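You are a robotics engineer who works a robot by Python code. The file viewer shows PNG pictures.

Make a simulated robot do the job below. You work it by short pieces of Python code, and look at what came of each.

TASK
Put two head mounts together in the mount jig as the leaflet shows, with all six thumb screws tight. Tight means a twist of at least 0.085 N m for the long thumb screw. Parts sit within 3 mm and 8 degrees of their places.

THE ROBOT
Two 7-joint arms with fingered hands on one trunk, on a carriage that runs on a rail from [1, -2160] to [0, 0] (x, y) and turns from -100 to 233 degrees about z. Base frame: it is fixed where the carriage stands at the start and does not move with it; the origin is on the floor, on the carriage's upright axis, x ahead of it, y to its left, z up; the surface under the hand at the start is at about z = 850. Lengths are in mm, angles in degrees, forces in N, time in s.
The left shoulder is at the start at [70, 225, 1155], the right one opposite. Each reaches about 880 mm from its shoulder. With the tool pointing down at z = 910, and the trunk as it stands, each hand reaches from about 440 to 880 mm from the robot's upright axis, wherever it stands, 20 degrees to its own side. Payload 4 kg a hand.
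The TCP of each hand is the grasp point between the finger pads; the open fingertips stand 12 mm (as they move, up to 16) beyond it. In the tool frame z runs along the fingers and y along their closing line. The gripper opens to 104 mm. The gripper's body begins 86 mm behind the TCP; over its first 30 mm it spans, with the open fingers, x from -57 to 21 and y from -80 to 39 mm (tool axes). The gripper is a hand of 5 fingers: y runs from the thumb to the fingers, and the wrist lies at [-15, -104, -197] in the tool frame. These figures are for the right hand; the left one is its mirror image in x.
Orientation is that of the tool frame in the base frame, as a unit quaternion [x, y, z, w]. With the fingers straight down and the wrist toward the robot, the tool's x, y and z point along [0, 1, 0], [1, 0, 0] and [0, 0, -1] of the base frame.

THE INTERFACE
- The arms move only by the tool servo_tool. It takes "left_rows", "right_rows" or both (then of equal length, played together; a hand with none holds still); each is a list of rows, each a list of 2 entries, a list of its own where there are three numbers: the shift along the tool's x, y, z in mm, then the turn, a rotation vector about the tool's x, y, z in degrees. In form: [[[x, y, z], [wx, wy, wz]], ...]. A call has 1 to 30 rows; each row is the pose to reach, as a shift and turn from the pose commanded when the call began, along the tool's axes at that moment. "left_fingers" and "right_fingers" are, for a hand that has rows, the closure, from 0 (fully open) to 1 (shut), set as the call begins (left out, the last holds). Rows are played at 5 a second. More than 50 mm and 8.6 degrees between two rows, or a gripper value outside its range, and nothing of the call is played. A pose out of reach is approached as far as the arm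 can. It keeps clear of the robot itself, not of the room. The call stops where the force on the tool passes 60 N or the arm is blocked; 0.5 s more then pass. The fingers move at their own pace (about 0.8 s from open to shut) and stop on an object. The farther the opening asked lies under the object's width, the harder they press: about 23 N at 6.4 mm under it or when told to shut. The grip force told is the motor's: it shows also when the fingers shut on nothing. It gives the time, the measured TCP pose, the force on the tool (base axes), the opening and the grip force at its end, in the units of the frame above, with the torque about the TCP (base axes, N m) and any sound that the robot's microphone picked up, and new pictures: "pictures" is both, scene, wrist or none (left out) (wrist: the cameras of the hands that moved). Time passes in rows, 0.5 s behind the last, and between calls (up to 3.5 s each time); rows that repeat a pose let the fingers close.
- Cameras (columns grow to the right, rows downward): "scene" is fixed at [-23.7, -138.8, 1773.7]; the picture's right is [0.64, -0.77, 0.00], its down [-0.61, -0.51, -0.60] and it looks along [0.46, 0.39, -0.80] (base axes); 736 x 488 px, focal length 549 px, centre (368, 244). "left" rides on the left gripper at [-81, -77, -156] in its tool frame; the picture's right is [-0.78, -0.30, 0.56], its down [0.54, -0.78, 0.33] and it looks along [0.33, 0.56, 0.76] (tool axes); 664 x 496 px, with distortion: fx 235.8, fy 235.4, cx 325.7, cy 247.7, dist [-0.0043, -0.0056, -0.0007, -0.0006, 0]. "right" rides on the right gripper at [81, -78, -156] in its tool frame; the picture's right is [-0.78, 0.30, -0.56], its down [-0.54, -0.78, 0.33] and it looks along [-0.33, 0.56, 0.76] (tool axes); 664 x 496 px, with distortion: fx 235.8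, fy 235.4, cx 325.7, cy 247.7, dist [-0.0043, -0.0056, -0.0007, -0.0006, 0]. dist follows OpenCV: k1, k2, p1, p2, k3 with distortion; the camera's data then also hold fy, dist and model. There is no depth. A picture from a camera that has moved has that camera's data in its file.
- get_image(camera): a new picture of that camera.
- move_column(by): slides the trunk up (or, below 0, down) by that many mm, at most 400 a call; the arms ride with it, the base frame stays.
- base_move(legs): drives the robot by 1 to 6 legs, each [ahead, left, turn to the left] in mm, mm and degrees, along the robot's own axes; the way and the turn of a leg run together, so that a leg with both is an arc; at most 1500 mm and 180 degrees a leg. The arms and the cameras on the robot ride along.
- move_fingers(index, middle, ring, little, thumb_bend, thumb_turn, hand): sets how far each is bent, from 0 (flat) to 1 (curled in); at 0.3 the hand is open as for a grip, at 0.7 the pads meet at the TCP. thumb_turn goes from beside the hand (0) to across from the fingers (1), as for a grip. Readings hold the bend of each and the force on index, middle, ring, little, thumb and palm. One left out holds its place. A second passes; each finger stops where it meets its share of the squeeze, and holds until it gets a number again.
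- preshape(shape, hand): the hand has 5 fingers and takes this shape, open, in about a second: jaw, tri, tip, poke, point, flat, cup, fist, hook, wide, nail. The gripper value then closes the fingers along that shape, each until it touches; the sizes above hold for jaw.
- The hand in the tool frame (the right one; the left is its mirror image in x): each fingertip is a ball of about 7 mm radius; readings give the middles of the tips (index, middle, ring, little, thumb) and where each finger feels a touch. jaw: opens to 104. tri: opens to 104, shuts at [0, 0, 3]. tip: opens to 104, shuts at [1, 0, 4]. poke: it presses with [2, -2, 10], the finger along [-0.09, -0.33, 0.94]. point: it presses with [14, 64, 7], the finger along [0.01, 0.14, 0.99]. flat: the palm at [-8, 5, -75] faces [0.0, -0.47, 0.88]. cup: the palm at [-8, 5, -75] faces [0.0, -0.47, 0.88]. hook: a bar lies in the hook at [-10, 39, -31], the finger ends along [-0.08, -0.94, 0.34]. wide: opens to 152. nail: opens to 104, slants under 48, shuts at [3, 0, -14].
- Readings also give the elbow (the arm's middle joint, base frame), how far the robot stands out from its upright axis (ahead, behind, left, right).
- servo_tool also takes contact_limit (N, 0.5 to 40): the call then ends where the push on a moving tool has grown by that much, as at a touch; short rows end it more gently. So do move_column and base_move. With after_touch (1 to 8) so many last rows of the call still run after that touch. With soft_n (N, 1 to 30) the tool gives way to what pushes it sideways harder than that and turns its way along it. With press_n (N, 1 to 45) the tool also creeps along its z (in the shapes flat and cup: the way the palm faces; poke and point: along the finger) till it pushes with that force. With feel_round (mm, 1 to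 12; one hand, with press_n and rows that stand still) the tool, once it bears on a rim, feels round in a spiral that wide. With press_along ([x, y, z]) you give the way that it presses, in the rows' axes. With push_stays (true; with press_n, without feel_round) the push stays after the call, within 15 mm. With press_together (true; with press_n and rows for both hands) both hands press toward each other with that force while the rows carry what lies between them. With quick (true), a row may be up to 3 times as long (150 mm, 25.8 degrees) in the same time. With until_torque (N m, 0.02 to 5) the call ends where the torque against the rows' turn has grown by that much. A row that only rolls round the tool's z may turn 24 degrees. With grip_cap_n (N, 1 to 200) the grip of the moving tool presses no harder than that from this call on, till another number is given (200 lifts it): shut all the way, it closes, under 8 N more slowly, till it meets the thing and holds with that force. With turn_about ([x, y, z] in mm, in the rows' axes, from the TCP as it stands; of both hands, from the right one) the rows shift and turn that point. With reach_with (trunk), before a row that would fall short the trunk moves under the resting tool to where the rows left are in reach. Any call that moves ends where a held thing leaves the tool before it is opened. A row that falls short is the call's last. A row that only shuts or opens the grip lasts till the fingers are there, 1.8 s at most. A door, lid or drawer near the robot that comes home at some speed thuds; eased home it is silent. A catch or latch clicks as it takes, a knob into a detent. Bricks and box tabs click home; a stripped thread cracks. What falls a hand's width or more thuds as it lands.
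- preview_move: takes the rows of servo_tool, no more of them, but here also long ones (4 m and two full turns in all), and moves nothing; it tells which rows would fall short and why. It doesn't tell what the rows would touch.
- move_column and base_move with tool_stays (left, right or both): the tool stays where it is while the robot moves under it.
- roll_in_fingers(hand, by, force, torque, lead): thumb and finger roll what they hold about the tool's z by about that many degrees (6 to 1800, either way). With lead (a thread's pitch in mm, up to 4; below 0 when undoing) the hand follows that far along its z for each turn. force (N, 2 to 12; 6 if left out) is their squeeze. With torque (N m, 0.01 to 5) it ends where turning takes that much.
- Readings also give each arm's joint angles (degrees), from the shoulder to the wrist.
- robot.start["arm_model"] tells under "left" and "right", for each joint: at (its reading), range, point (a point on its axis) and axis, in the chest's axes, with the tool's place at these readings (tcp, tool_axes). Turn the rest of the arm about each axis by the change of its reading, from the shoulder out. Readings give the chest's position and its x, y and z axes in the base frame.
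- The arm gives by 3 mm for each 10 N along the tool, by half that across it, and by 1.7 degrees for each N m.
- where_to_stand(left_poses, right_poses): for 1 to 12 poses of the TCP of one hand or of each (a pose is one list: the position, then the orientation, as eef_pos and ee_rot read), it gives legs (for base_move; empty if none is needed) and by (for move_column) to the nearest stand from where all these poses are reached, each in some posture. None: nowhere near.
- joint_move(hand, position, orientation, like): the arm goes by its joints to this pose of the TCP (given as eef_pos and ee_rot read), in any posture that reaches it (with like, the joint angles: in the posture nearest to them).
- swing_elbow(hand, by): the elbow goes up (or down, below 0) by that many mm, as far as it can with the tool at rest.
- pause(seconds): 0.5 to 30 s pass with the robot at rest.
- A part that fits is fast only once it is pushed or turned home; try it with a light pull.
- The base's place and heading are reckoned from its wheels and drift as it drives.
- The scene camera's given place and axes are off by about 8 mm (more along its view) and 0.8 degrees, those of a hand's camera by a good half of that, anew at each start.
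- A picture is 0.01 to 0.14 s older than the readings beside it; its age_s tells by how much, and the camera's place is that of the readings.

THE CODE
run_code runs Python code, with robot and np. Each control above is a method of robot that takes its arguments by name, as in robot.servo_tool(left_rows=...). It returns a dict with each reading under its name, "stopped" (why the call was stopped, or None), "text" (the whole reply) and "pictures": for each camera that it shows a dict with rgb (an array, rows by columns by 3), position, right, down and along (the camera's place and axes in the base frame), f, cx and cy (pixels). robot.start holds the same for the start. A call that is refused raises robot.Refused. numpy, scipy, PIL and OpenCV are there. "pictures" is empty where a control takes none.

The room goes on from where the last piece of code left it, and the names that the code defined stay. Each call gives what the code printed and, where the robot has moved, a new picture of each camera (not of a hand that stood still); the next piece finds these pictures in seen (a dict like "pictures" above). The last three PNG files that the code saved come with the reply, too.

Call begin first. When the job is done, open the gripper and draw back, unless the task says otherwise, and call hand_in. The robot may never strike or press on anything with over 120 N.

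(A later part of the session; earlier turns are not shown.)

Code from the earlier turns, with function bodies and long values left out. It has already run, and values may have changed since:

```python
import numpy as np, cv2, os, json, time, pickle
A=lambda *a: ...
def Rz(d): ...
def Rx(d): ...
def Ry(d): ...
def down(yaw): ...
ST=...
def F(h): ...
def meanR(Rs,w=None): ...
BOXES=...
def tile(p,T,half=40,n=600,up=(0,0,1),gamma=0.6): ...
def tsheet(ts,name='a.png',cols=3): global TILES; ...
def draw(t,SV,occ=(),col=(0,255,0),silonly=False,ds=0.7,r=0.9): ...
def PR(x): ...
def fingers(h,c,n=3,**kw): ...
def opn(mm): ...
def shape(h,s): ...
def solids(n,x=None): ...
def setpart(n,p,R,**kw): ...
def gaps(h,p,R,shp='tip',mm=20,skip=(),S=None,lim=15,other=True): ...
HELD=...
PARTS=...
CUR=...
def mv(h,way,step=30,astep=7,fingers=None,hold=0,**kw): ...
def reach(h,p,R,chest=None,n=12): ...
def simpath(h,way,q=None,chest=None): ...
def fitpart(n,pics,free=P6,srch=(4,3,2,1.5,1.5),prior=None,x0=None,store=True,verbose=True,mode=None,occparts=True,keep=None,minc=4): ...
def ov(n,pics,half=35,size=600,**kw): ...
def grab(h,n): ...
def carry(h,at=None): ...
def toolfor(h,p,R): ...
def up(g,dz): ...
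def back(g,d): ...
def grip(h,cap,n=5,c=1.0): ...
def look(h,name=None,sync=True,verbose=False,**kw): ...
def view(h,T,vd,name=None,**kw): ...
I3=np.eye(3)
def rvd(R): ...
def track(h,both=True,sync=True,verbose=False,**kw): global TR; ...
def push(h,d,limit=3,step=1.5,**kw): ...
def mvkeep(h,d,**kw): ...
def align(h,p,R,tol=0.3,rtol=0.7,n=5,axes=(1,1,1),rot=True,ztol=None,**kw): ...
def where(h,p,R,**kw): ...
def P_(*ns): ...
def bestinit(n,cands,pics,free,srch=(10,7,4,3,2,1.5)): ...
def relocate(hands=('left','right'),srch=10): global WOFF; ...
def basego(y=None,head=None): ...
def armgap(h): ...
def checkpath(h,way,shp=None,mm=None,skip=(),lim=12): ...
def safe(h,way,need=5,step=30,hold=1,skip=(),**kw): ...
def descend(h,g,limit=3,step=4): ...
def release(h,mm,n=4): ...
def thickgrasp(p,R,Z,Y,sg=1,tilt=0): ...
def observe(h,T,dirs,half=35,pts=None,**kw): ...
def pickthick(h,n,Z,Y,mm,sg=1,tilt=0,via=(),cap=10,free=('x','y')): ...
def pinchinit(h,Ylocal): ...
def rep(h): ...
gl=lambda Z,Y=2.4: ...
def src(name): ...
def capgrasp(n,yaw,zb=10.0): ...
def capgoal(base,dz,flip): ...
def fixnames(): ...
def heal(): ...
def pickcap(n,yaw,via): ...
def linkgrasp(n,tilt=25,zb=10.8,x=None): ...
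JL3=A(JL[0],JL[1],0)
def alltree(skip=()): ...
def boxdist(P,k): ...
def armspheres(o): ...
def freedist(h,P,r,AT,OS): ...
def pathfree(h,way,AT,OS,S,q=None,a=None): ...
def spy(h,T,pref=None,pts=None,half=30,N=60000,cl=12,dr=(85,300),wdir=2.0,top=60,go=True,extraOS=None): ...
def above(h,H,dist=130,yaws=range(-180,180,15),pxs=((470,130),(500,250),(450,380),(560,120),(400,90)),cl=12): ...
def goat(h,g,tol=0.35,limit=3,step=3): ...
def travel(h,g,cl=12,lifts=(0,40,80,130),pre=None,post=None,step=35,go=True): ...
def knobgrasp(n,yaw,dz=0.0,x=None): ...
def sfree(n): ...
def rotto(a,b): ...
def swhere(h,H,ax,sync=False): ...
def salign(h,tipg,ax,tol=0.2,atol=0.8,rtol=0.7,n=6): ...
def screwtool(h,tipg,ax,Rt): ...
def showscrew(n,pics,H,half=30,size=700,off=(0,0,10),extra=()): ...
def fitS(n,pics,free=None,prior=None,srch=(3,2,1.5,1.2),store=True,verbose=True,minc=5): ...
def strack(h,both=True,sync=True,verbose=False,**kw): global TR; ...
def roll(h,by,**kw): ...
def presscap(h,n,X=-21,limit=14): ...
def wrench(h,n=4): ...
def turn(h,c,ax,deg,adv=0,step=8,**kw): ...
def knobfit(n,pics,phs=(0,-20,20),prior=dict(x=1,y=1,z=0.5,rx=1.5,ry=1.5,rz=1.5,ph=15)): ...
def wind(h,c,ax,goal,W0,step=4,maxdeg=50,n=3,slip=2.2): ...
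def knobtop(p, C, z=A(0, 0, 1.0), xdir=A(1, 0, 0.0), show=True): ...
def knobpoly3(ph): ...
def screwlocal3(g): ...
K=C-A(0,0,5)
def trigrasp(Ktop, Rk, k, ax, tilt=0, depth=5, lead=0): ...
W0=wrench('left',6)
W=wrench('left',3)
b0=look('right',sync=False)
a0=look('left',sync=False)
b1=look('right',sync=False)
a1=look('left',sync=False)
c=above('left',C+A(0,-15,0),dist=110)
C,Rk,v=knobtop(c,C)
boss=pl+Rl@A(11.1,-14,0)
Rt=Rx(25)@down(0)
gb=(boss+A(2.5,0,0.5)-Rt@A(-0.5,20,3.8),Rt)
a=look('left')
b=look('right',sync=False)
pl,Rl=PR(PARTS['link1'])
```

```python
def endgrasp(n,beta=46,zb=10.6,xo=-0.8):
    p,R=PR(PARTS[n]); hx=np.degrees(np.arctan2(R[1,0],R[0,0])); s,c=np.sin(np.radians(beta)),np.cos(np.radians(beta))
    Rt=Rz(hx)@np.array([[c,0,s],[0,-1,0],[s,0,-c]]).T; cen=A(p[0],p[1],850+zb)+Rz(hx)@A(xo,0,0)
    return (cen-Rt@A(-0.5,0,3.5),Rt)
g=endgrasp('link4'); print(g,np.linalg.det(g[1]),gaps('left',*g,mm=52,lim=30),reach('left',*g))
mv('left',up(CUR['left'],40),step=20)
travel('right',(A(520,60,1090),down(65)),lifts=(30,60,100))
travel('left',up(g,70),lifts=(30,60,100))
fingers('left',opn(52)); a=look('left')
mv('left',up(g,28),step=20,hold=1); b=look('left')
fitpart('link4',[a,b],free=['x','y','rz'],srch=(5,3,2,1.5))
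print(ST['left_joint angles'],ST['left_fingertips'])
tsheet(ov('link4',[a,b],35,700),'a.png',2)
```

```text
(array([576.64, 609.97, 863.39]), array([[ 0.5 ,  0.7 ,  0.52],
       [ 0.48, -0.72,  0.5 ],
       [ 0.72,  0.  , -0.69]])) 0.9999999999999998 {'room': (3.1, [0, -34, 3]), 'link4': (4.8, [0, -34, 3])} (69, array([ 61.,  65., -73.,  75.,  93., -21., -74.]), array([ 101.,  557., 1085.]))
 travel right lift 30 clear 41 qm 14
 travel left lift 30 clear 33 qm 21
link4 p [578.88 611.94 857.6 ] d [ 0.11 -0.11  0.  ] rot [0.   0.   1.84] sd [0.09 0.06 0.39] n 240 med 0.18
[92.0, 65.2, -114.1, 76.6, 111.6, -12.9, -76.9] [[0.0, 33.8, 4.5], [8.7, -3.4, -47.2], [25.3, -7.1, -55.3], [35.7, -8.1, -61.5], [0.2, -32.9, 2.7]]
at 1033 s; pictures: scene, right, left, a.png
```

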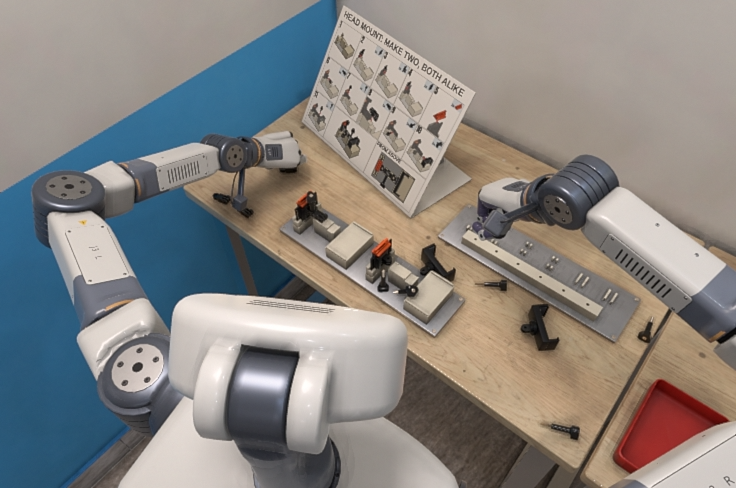

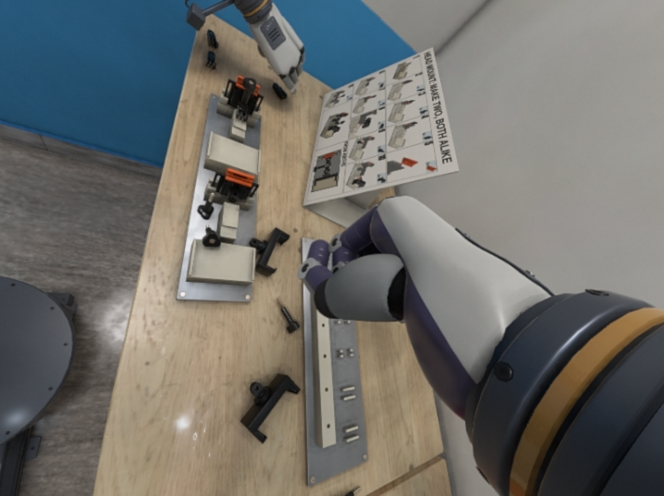

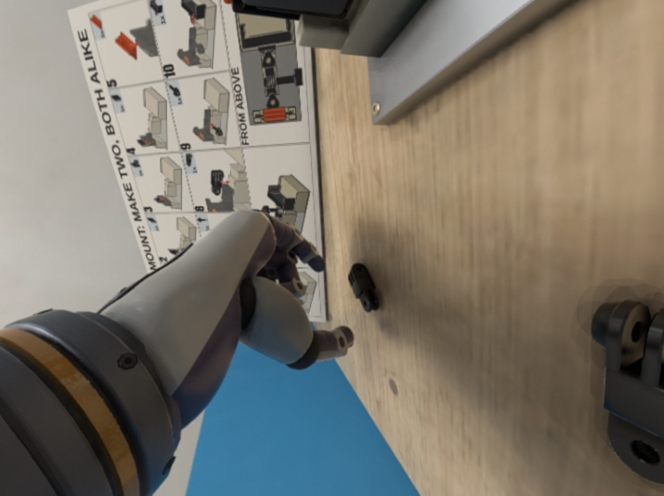

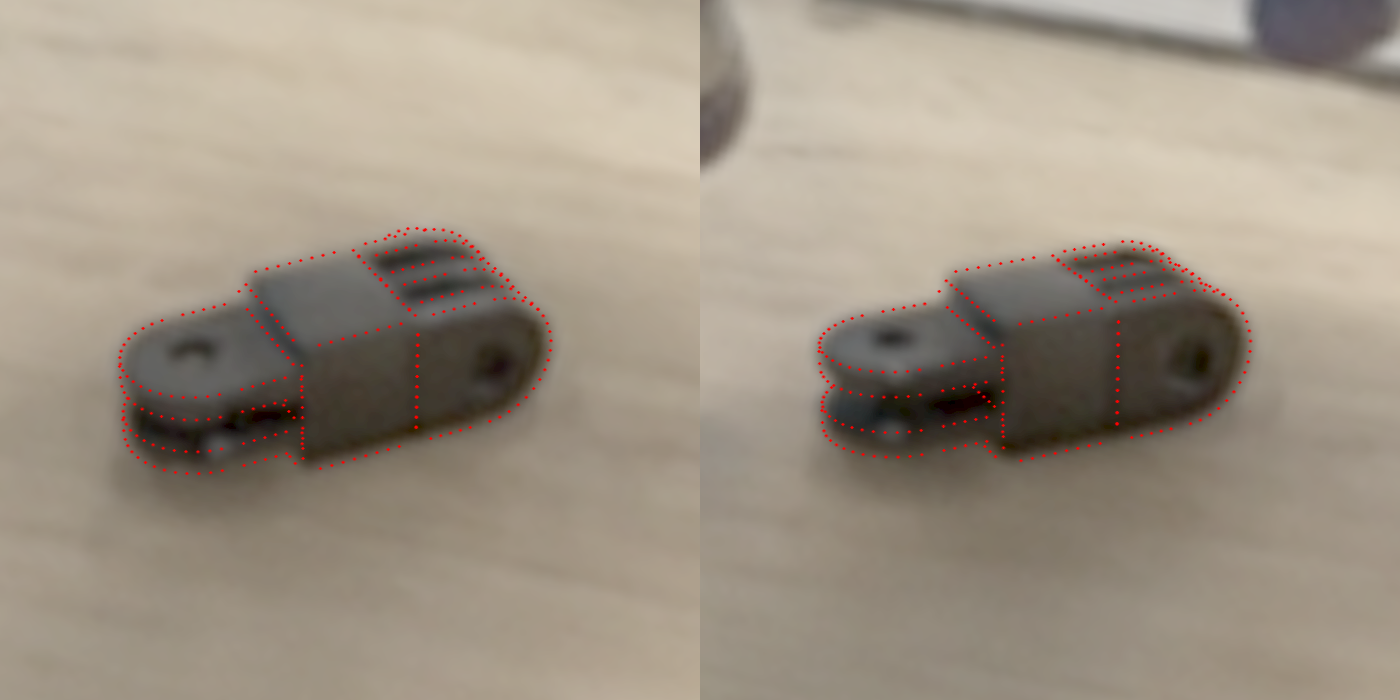

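```python
g=endgrasp('link4',zb=10.2,xo=-0.3); print(gaps('left',*g,mm=50,lim=30))
fingers('left',opn(50))
mv('left',up(g,10),step=10,hold=1); look('left')
goat('left',g)
grip('left',6,n=8)
e=look('left'); fitpart('link4',[e],free=['x','y','rz'],srch=(3,2,1.5),prior=dict(x=1,y=1,rz=2)); grab('left','link4')
mv('left',up(CUR['left'],25),step=8,hold=1)
p,R=track('left',both=False,prior=dict(x=0.7,y=0.7,z=0.7,rx=3,ry=3,rz=3)); print(p,rvd(R),HELD['left'][1],ST['left_opening'],ST['left_finger forces'],ST['left_touch'])
tsheet([tile(e,g[0],35,700,gamma=0.5)]+ov('link4',TR,35,700),'a.png',2)
```

```text
{'room': (2.7, [0, -33, 3]), 'link4': (3.8, [0, -33, 3])}
  at goal err (tool axes) [ 0.02 -0.29 -0.21] rot [ 0.03 -0.06  0.02] F [-0.4  0.5 -0.7]
grip left open 37.9 force 5.9 [5.4, 0.0, 0.0, 0.0, 5.2, 0.1] tips [0.3, 25.6, 4.0] [0.0, -27.0, 3.5] F [ 0.3 -1.1  0.9]
link4 p [579.42 612.13 857.6 ] d [0.54 0.19 0.  ] rot [ 0.    0.   -4.02] sd [0.25 0.2  1.19] n 77 med 0.32
[578.78 612.42 881.62] [ 2.05  2.67 42.97] [-1.39  0.86  5.99] 37.9 [5.4, 0.1, 0.0, 0.0, 5.2, 0.0] [[-0.8, 20.8, 4.1], None, None, None, [0.9, -21.2, 3.0]]
at 1039 s; pictures: scene, left, a.png
```

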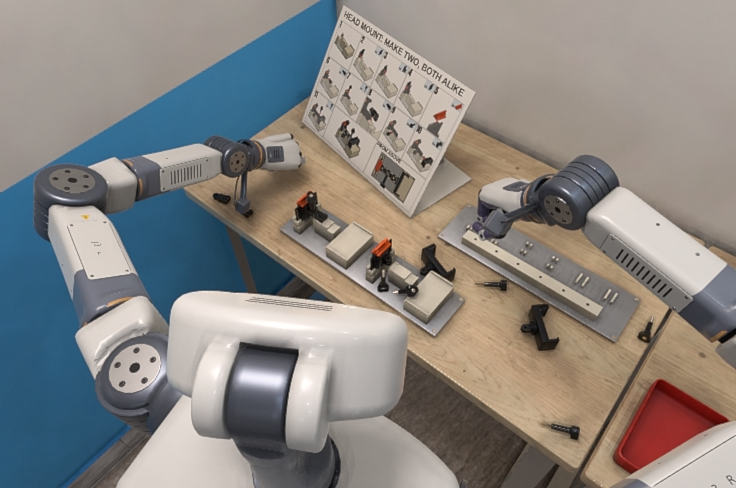

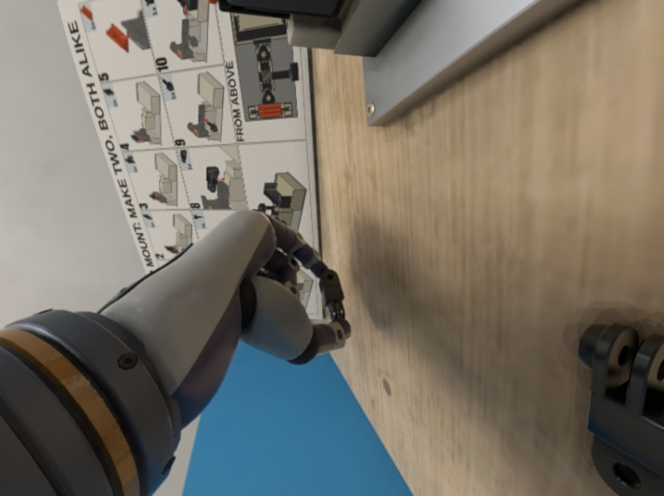

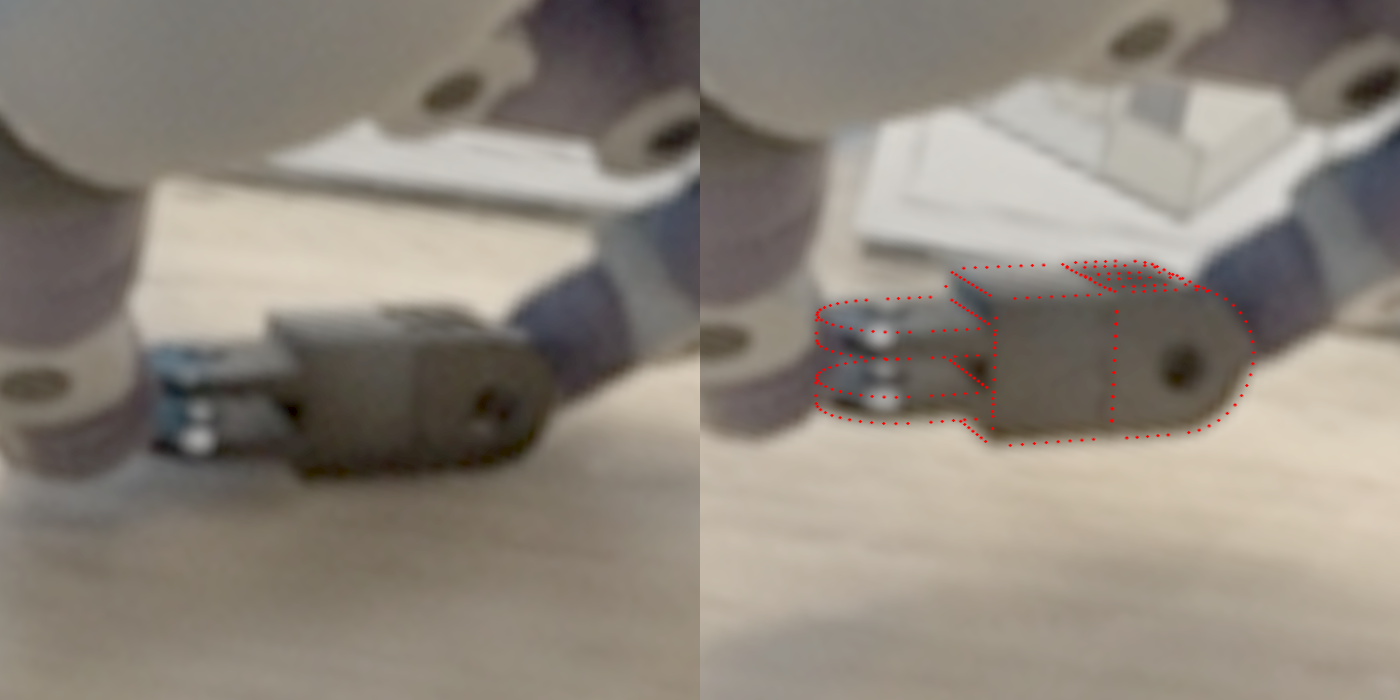

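```python
R2=Ry(90)
pg=JL3+A(5,-120,892.5+11.1); gt=toolfor('left',pg,R2); print(gt,gaps('left',*gt,mm=50,lim=25),reach('left',*gt))
mid=(A(530,470,1050),meanR([CUR['left'][1],gt[1]]))
safe('left',[up(CUR['left'],130),mid,up(gt,100),up(gt,12)],need=4,step=30)
p,R=track('left',both=False,verbose=True,prior=dict(x=0.7,y=0.7,z=0.7,rx=3,ry=3,rz=3)); print(p-pg,rvd(R@R2.T),ST['left_opening'],ST['left_joint angles'])
tsheet(ov('link4',TR,40,700),'a.png',1)
```

```text
(array([494.69, 336.17, 907.14]), array([[ 0.74,  0.05, -0.67],
       [ 0.07, -1.  ,  0.01],
       [-0.67, -0.05, -0.74]])) {'static': (-3.3, [0, -33, 3]), 'link1': (22.0, [0, -38, -13]), 'pad1': (20.9, [0, 41, -14]), 'baseB': (23.5, [-1, 43, -29]), 'cap2': (23.9, [-2, 44, -33])} None
 path {'static': (9.6, [0, -27, 3], [494, 336, 919])} ik 0.030 qmargin 3 forearm 80 [  89.   16. -130.   25.  161. -112.  -78.]
Traceback (most recent call last):
  File "code152", line 4, in <module>
    safe('left',[up(CUR['left'],130),mid,up(gt,100),up(gt,12)],need=4,step=30)
    ~~~~^^^^^^^^^^^^^^^^^^^^^^^^^^^^^^^^^^^^^^^^^^^^^^^^^^^^^^^^^^^^^^^^^^^^^^
RuntimeError: path not clear
at 1039 s; pictures: none, as the robot has not moved
```

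```python
def link2grasp(x,tilt=20,dz=3.3,yo=0):
    p,R=x; Rt=R@Ry(-90)@Rx(tilt)@down(0); c=p+R@A(-dz,yo,0)
    return (c-Rt@A(-0.5,0,3.5),Rt)
for P in (A(490,335,903.6),A(500,550,861.1),A(510,600,861.1)):
    for psi in (20,35,50,65,80):
        Rp=Rz(psi)@R2; gt=toolfor('left',P,Rp); g2=link2grasp((P,Rp))
        r1=reach('left',*gt,n=6); r2=reach('left',*g2,n=6)
        print(P,psi,r1 and r1[:2],r2 and r2[0],gaps('left',*gt,mm=50,lim=10,other=False),gaps('left',*g2,mm=26,lim=10,other=False))
```

```text
[490.  335.  903.6] 20 (5, array([  67.,   28.,  -54.,   42.,  107., -110.,  -47.])) 15 {'static': (-2.3, [0, -33, 3])} {'static': (6.8, [0, -21, 3])}
[490.  335.  903.6] 35 (4, array([ 101.,   33., -143.,   55.,    0.,   79.,  119.])) 18 {'static': (0.6, [0, -34, 0])} {'static': (6.8, [0, -21, 3])}
[490.  335.  903.6] 50 (34, array([ 70.,  50., -76.,  69., 130., -75., -26.])) 8 {'static': (2.6, [0, 33, 1])} {'static': (6.8, [0, -21, 3])}
[490.  335.  903.6] 65 (31, array([ 73.,  58., -84.,  81., 133., -57., -16.])) 11 {'static': (0.7, [0, 32, 4]), 'link1': (8.4, [38, -6, -45]), 'cap1': (1.7, [32, -28, -114]), 'screw3': (-7.0, [30, -34, -118])} {'static': (6.8, [0, -21, 3])}
[490.  335.  903.6] 80 (50, array([ 34.,  52., -28.,  93.,  95., -65.,  11.])) 5 {'static': (-0.3, [0, 32, 4]), 'baseA': (5.0, [35, -15, -105]), 'link1': (-3.4, [37, -6, -48]), 'cap1': (-1.1, [35, -15, -105]), 'screw3': (-20.7, [35, -15, -105]), 'fork2': (8.4, [36, -6, -101])} {'static': (6.8, [0, -21, 3])}
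[500.  550.  861.1] 20 None 46 {'room': (3.1, [0, 32, 4])} {'room': (6.8, [0, -21, 3])}
[500.  550.  861.1] 35 None 35 {'room': (3.1, [0, 32, 4])} {'room': (6.8, [0, -21, 3])}
[500.  550.  861.1] 50 None 33 {'room': (-0.1, [15, -104, -197])} {'room': (6.8, [0, -21, 3])}
[500.  550.  861.1] 65 None 15 {'room': (2.7, [15, -104, -197])} {'room': (6.8, [0, -21, 3])}
[500.  550.  861.1] 80 (30, array([ 55.,  46., -31.,  35., 102., -85., -31.])) 11 {'room': (3.1, [0, 32, 4])} {'room': (6.8, [0, -21, 3])}
[510.  600.  861.1] 20 None 50 {'room': (-20.2, [15, -104, -197])} {'room': (6.8, [0, -21, 3]), 'screw3': (2.3, [-81, -78, -160])}
[510.  600.  861.1] 35 None 40 {'room': (-40.9, [15, -104, -197])} {'room': (6.8, [0, -21, 3])}
[510.  600.  861.1] 50 None 29 {'room': (-50.1, [15, -104, -197])} {'room': (6.8, [0, -21, 3])}
[510.  600.  861.1] 65 None 34 {'room': (-47.3, [15, -104, -197])} {'room': (6.8, [0, -21, 3])}
[510.  600.  861.1] 80 None 19 {'room': (-32.6, [15, -104, -197])} {'room': (6.8, [0, -21, 3])}
at 1039 s; pictures: none, as the robot has not moved
```

```python
Rp=Rz(45)@R2; pg=A(482,338,903.6); gt=toolfor('left',pg,Rp); g2=link2grasp((pg,Rp),tilt=25)
print(gaps('left',*gt,mm=50,lim=15),reach('left',*gt),reach('left',*g2))
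print(gaps('left',*link2grasp((JL3+A(0,-59.3,911.7),R2),tilt=25),mm=26,lim=15,other=False,skip=['link4']))
mid=(A(520,460,1060),meanR([CUR['left'][1],gt[1]]))
safe('left',[up(CUR['left'],130),mid,up(gt,100),up(gt,10)],need=4,step=30)
p,R=track('left',both=False,verbose=True,prior=dict(x=0.7,y=0.7,z=0.7,rx=3,ry=3,rz=3)); print(p-pg,rvd(R@Rp.T),ST['left_opening'],ST['left_joint angles'])
tsheet(ov('link4',TR,40,700),'a.png',1)
```

```text
{'static': (3.1, [0, 32, 4]), 'screw3': (9.7, [0, -31, -85])} (28, array([ 58.,  44., -53.,  66., 116., -87., -25.]), array([ 190.,  503., 1040.])) (6, array([  88.,   34.,  -99.,  103.,   53., -109.,   90.]), array([ 269.,  467., 1151.]))
{'static': (6.0, [0, -21, 3]), 'link1': (5.9, [0, 20, 4]), 'screw3': (12.7, [38, 4, -45])}
 path {'static': (9.9, [5, 9, 14], [484, 342, 917])} ik 0.000 qmargin 8 forearm 66 [  93.   47. -115.   67.  156.  -71.  -42.]
link4 p [483.29 336.58 915.03] d [-0.28 -0.67  0.22] rot [-0.76 -0.88  0.55] sd [0.12 0.32 0.6  1.51 1.25 0.56] n 74 med 0.21
[ 1.29 -1.42 11.43] [-1.37 -1.1   0.93] 37.0 [82.2, 49.4, -95.9, 66.9, 143.7, -74.0, -35.1]
at 1044 s; pictures: scene, left, a.png
```

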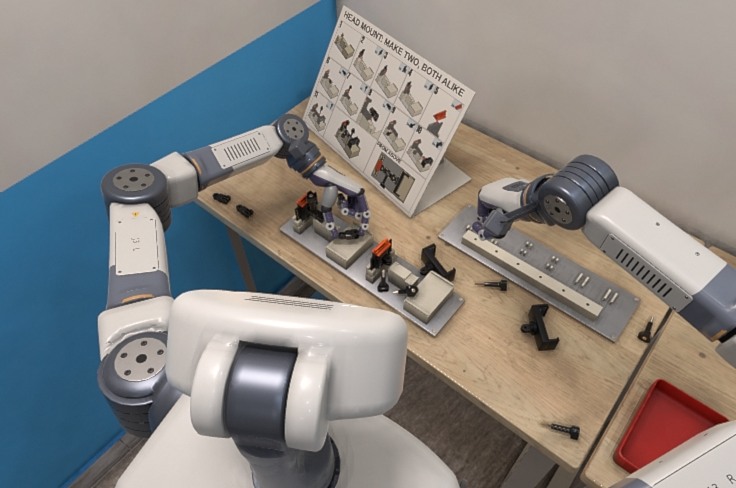

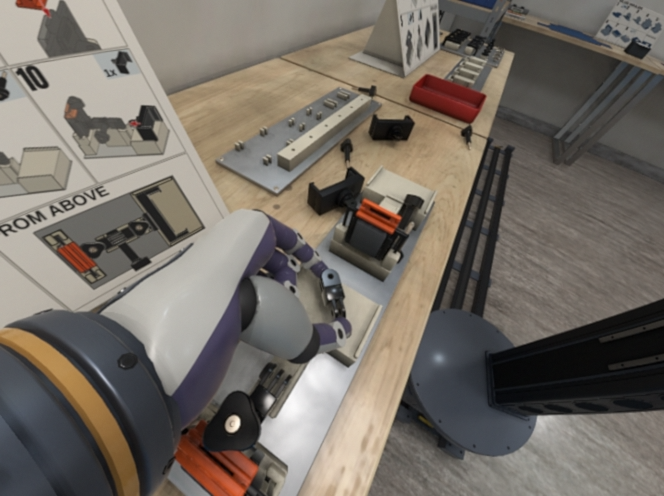

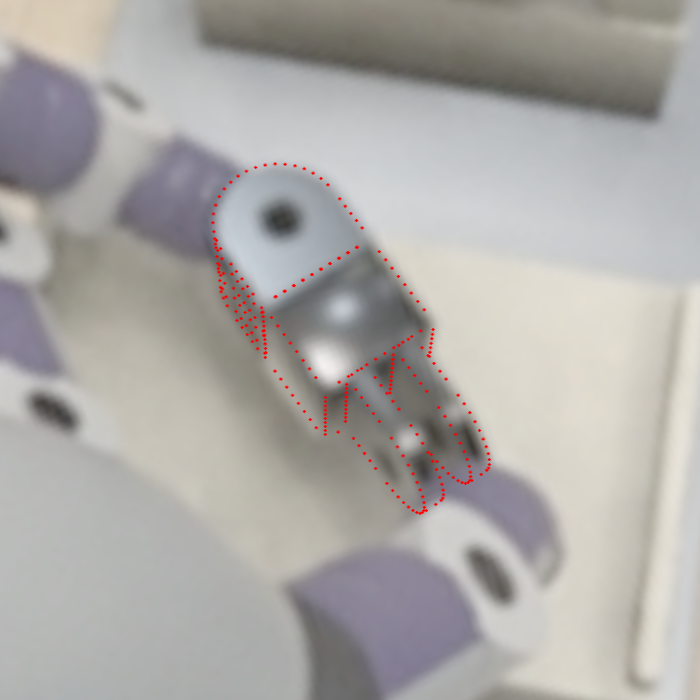

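```python
push('left',(0,0,-13),limit=2,step=1.5); print(ST['left_finger forces'],ST['left_touch'])
where('left',pg,Rp,both=False,prior=dict(x=0.7,y=0.7,z=0.5,rx=2,ry=2,rz=2))
fingers('left',opn(44),4); release('left',50,2)
mv('left',up(CUR['left'],14),step=5); mv('left',up(CUR['left'],25),step=15,hold=1)
a=look('left')
Rq=Rz(45)@Rx(-9.5)@R2; setpart('link4',A(482.5,337,892.5+9.6),Rq)
g2=link2grasp(PR(PARTS['link4']),tilt=25); print(reach('left',*g2))
travel('left',up(g2,45),lifts=(20,50,90)); fingers('left',opn(27)); b=look('left')
fitpart('link4',[a,b],srch=(5,3,2,1.5),prior=dict(x=3,y=3,z=0.5,rx=3,ry=3,rz=8))
p,R=PR(PARTS['link4']); print(p,R@R2.T)
tsheet(ov('link4',[a,b],35,700),'a.png',2)
```

```text
push moved [  0.71   0.79 -12.82] F [-0.7  0.4 -0.5] T [-0.03  0.    0.01] stop None open 36.6
[5.2, 0.0, 0.0, 0.0, 4.8, 0.0] [[-0.6, 21.3, 4.3], None, None, None, [-0.3, -20.6, 3.1]]
 part-goal [ 1.6  -0.89 -0.51] rot [-2.25  0.16 -0.06] n 74 med 0.18 F [-0.7  0.4 -0.5] cmd-act [-0.34 -0.82 -1.12]
(6, array([  28.,  -11.,   -6.,  108.,  -44., -109.,   11.]), array([208., 204., 879.]))
 travel left lift 20 clear 37 qm 21
link4 p [482.75 338.9  902.74] d [0.25 1.9  0.64] rot [ 0.18 -2.97  1.65] sd [0.07 0.09 0.13 0.66 0.48 0.27] n 202 med 0.19
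[482.75 338.9  902.74] [[ 0.69 -0.71 -0.17]
 [ 0.73  0.68  0.11]
 [ 0.04 -0.2   0.98]]
at 1056 s; pictures: scene, left, a.png
```

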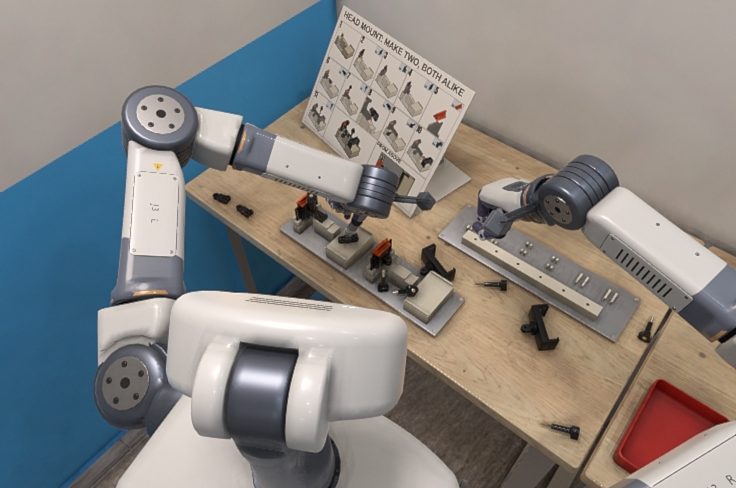

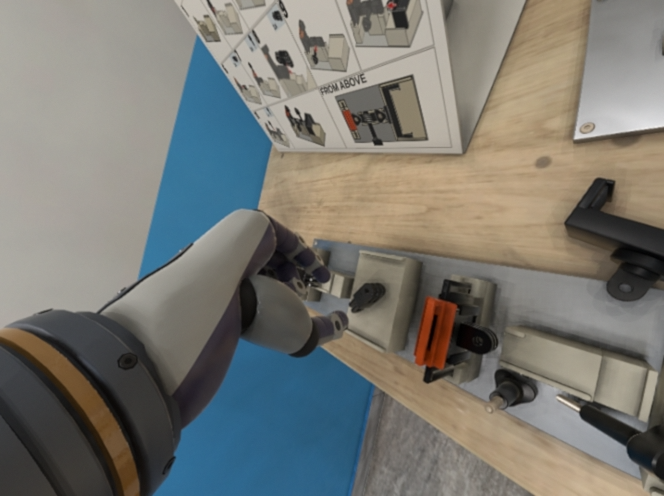

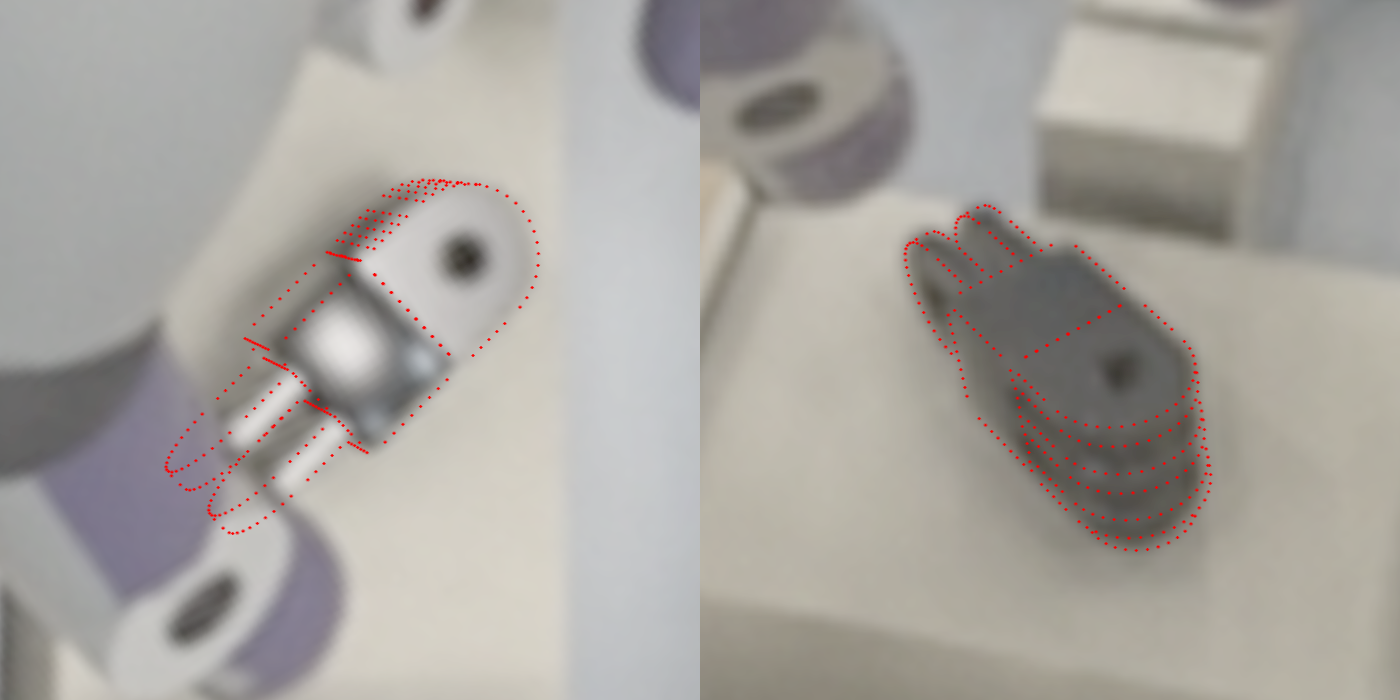

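```python
p,R=PR(PARTS['link4']); Q=R@R2.T; psi=np.degrees(np.arctan2(-Q[0,1],Q[1,1])); pit=np.degrees(np.arcsin(Q[2,1])); print(psi,pit)
setpart('link4',p,Rz(psi)@Rx(pit)@R2); fitpart('link4',[a,b],free=['x','y','z','rz'],srch=(2,1.5))
g2=link2grasp(PR(PARTS['link4']),tilt=22,dz=3.0); print(gaps('left',*g2,mm=26))
safe('left',up(g2,12),need=2,step=15); look('left'); print(simpath('left',[g2]))
goat('left',g2)
grip('left',10,n=8)
e=look('left'); fitpart('link4',[e],free=['x','y','rz'],srch=(3,2,1.5),prior=dict(x=0.7,y=0.7,rz=2)); grab('left','link4')
mv('left',up(CUR['left'],20),step=8,hold=1)
p,R=track('left',both=False,prior=dict(x=0.7,y=0.7,z=0.7,rx=3,ry=3,rz=3)); print(p,HELD['left'][1],ST['left_opening'],ST['left_finger forces'])
pg=JL3+A(0,-59.3,911.7); gt=toolfor('left',pg+A(0,0,20),R2)
safe('left',[up(CUR['left'],25),up(gt,15),gt],need=4,step=20)
T=JL3+A(0,-46,918)
a=spy('right',T,[(0.1,-1,0.45),(0.0,-1,0.6)],pts=[T+A(0,-3,8),T+A(3,-6,0)],N=30000,half=32,dr=(100,260))
tsheet([draw(t,solids('link1'),col=(0,255,0),ds=1.5) for t in ov('link4',[look('left'),a],40,800,T=T+A(0,-6,5))],'a.png',2)
```

```text
46.23708745633387 -11.494911998796404
link4 p [482.75 338.86 902.9 ] d [ 0.   -0.04  0.16] rot [ 0.    0.   -0.02] sd [0.06 0.09 0.13 0.27] n 209 med 0.29
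{'static': (5.7, [0, -21, 3]), 'link4': (5.8, [0, 20, 4])}
 path {'link4': (7.5, [0, -20, 2], [482, 339, 921])} ik 0.000 qmargin 22 forearm 121 [ 112.   36. -125.  111.   65.  -84.  107.]
(np.float64(0.001), 21, array([ 110.,   36., -126.,  111.,   64.,  -83.,  109.]), array([ 247.,  473., 1250.]))
  at goal err (tool axes) [ 0.1   0.07 -0.14] rot [ 0.1 -0.2  0.2] F [0.3 0.4 0.2]
grip left open 8.1 force 9.2 [10.5, 0.1, 0.0, 0.0, 10.4, 0.0] tips [-1.0, 11.8, 4.7] [-0.3, -13.2, 2.7] F [ 0.1 -0.5  0.4]
link4 p [482.17 339.13 902.9 ] d [-0.58  0.27  0.  ] rot [ 0.    0.   -0.28] sd [0.11 0.11 0.46] n 62 med 0.11
[482.45 339.76 922.63] [-0.08 -0.09  6.83] 8.1 [10.5, 0.0, 0.0, 0.0, 10.6, 0.0]
 path {'screw3': (9.6, [20, 4, 13], [484, 393, 953]), 'link1': (5.5, [9, 3, 19], [484, 393, 938])} ik 0.001 qmargin 13 forearm 140 [ 119.   52. -134.  120.   44.  -60.   65.]
 spy right dir [ 0.01 -0.85  0.52] dist 124 res 3.08 clear 9 q [  85.  -14. -109.   42.   67.   -9.    7.]
  err 1.2 nloc (73, 107) [0.04 0.04 0.04]
at 1069 s; pictures: scene, right, left, a.png
```

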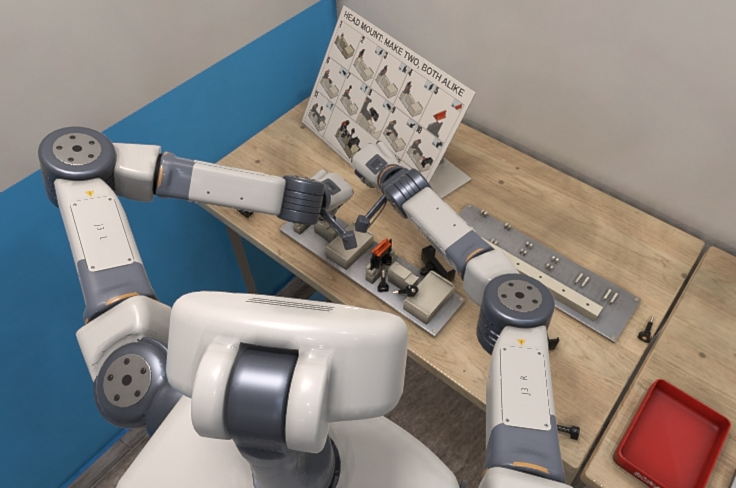

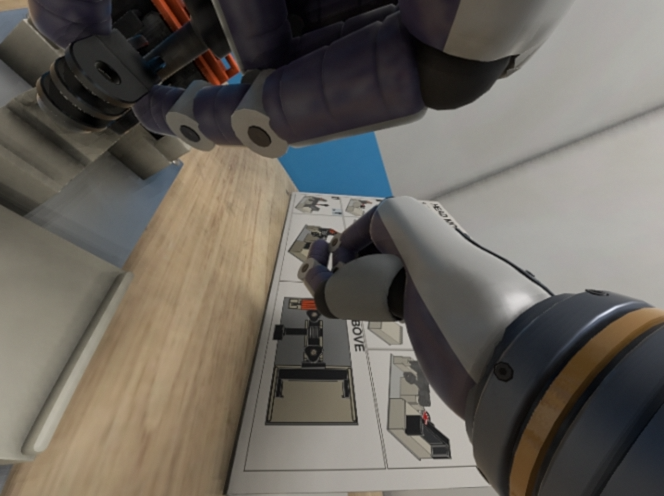

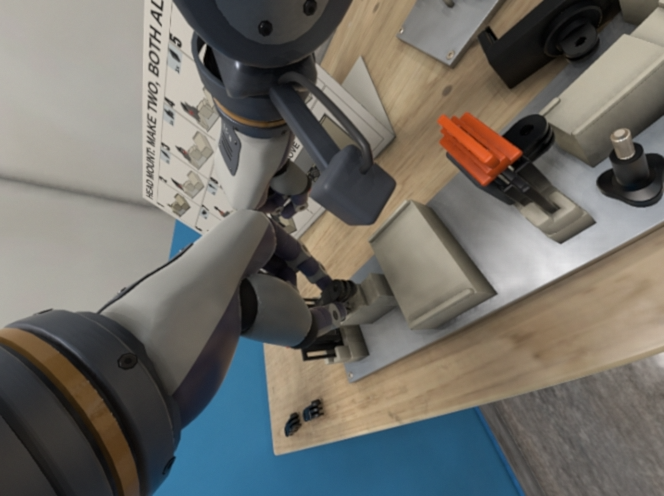

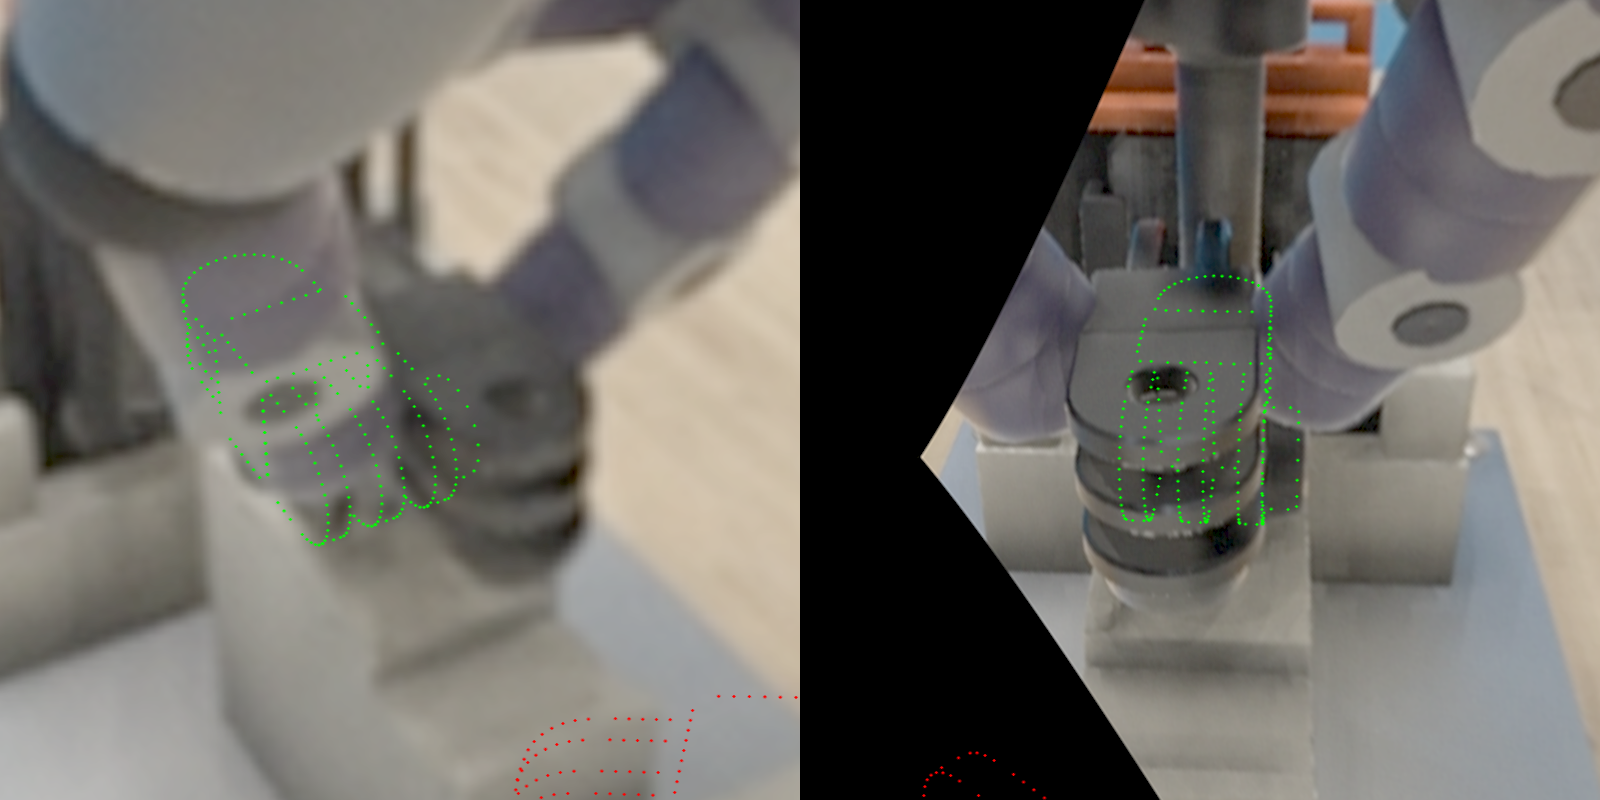

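```python
mv('right',CUR['right'][0]+A(0,-22,0),hold=1)
print(gaps('left',*toolfor('left',pg,R2),mm=10,lim=30))
mv('left',CUR['left'][0]+A(0,6,22),hold=1); carry('left')
a=look('left'); b=look('right')
setpart('link1',PR(PARTS['link1'])[0],Rz(-0.7))
fitpart('link1',[a,b],free=['x','y','rz','ry'],prior=dict(x=1,y=0.5,rz=2,ry=1)); pl,Rl=PR(PARTS['link1']); print(pl-JL3,rvd(Rl),pl+Rl@A(0,-14,0)-JL3)
tsheet(ov('link1',[a,b],25,800,T=T+A(0,0,-4)),'a.png',2)
```

```text
{'static': (0.8, [0, -13, 3]), 'link1': (2.0, [0, -13, 3]), 'screw3': (11.6, [38, 7, -45])}
link1 p [483.92 424.48 911.59] d [-0.25  0.25  0.  ] rot [0.   2.12 0.99] sd [0.15 0.11 0.48 0.46] n 88 med 0.28
[ -0.75 -30.78 911.59] [-0.01  2.12  0.29] [ -0.68 -44.78 911.59]
at 1071 s; pictures: scene, right, left, a.png
```

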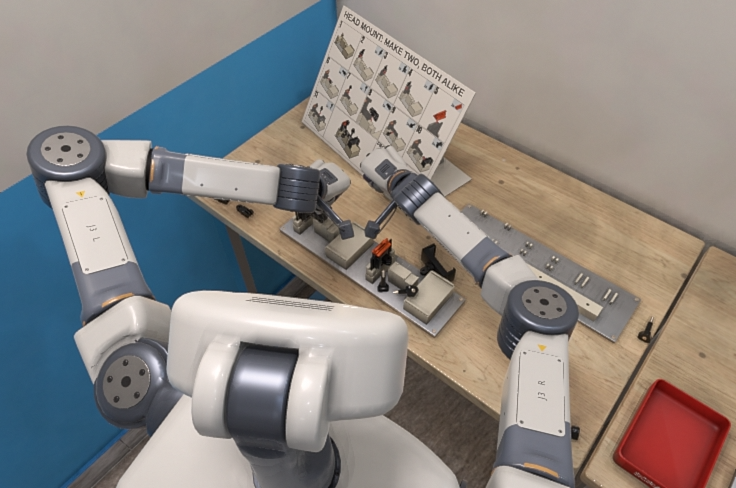

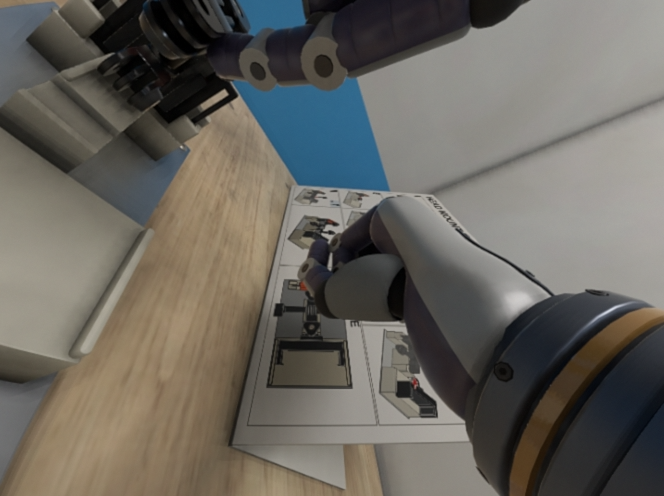

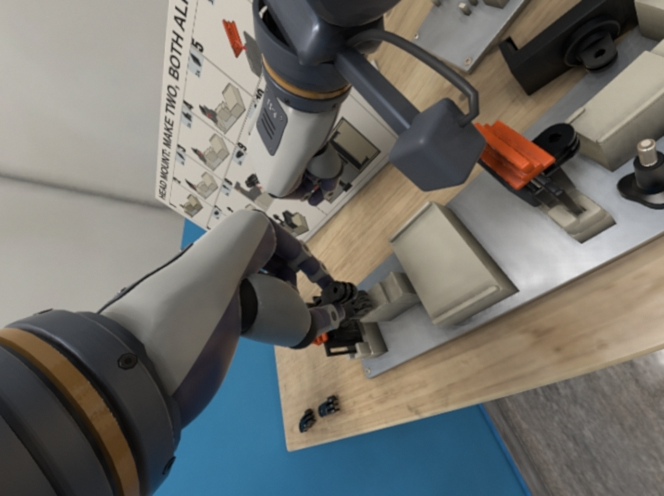

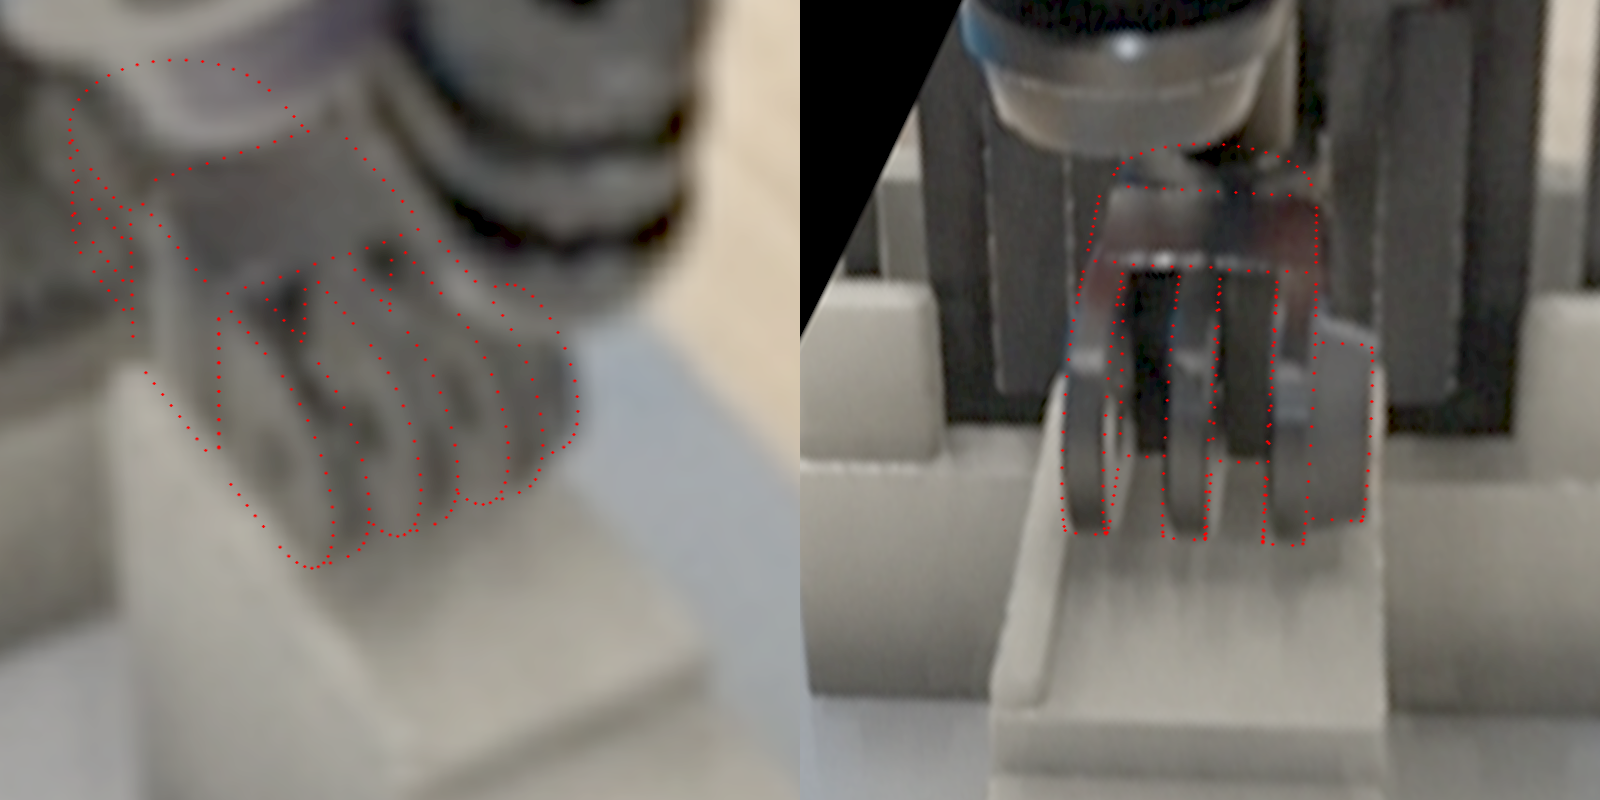

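```python
setpart('link1',pl,Rz(0)); fitpart('link1',[a,b],free=['x','y','rz'],prior=dict(x=1,y=0.5,rz=1)); pl,Rl=PR(PARTS['link1']); Hh=pl+Rl@A(0,-14,0); print(pl-JL3,rvd(Rl),Hh-JL3)
pg=A(Hh[0],Hh[1]-14.3,911.8)
mv('left',toolfor('left',pg+A(2,0,18),R2),step=10,hold=1)
LP2=dict(x=0.6,y=0.6,z=0.7,rx=2,ry=1.5,rz=1.5)
track('left',verbose=True,prior=dict(x=1.5,y=1,z=1,rx=3,ry=3,rz=3),srch=(5,3,2,1.5))
align('left',pg+A(0,0,16.5),R2,ztol=(0.2,0.35,0.6),rtol=0.6,n=7,prior=LP2)
tsheet([draw(t,solids('link1'),col=(0,255,0),ds=1.5) for t in ov('link4',TR,30,800,T=T+A(0,-8,6))],'a.png',2)
```

```text
link1 p [483.55 424.36 911.59] d [-0.37 -0.12  0.  ] rot [0.   0.   1.17] sd [0.13 0.12 0.42] n 94 med 0.35
[ -1.12 -30.9  911.59] [0.   0.   1.17] [ -0.84 -44.9  911.59]
link4 p [485.4  395.88 929.35] d [-0.84 -0.7  -0.46] rot [-1.74  1.45 -1.57] sd [0.26 0.17 0.29 1.   0.95 0.97] n 67 med 0.17
 align 0 err [-1.68  0.2  -0.95] rot [ 2.12 -1.04  2.  ] n 71 med 0.19 sd [0.19 0.15 0.24]
 align 7 err [-1.25 -0.59 -0.14] rot [ 0.03 -0.6  -2.23] n 72 med 0.18 sd [0.25 0.15 0.25]
at 1077 s; pictures: scene, left, a.png
```

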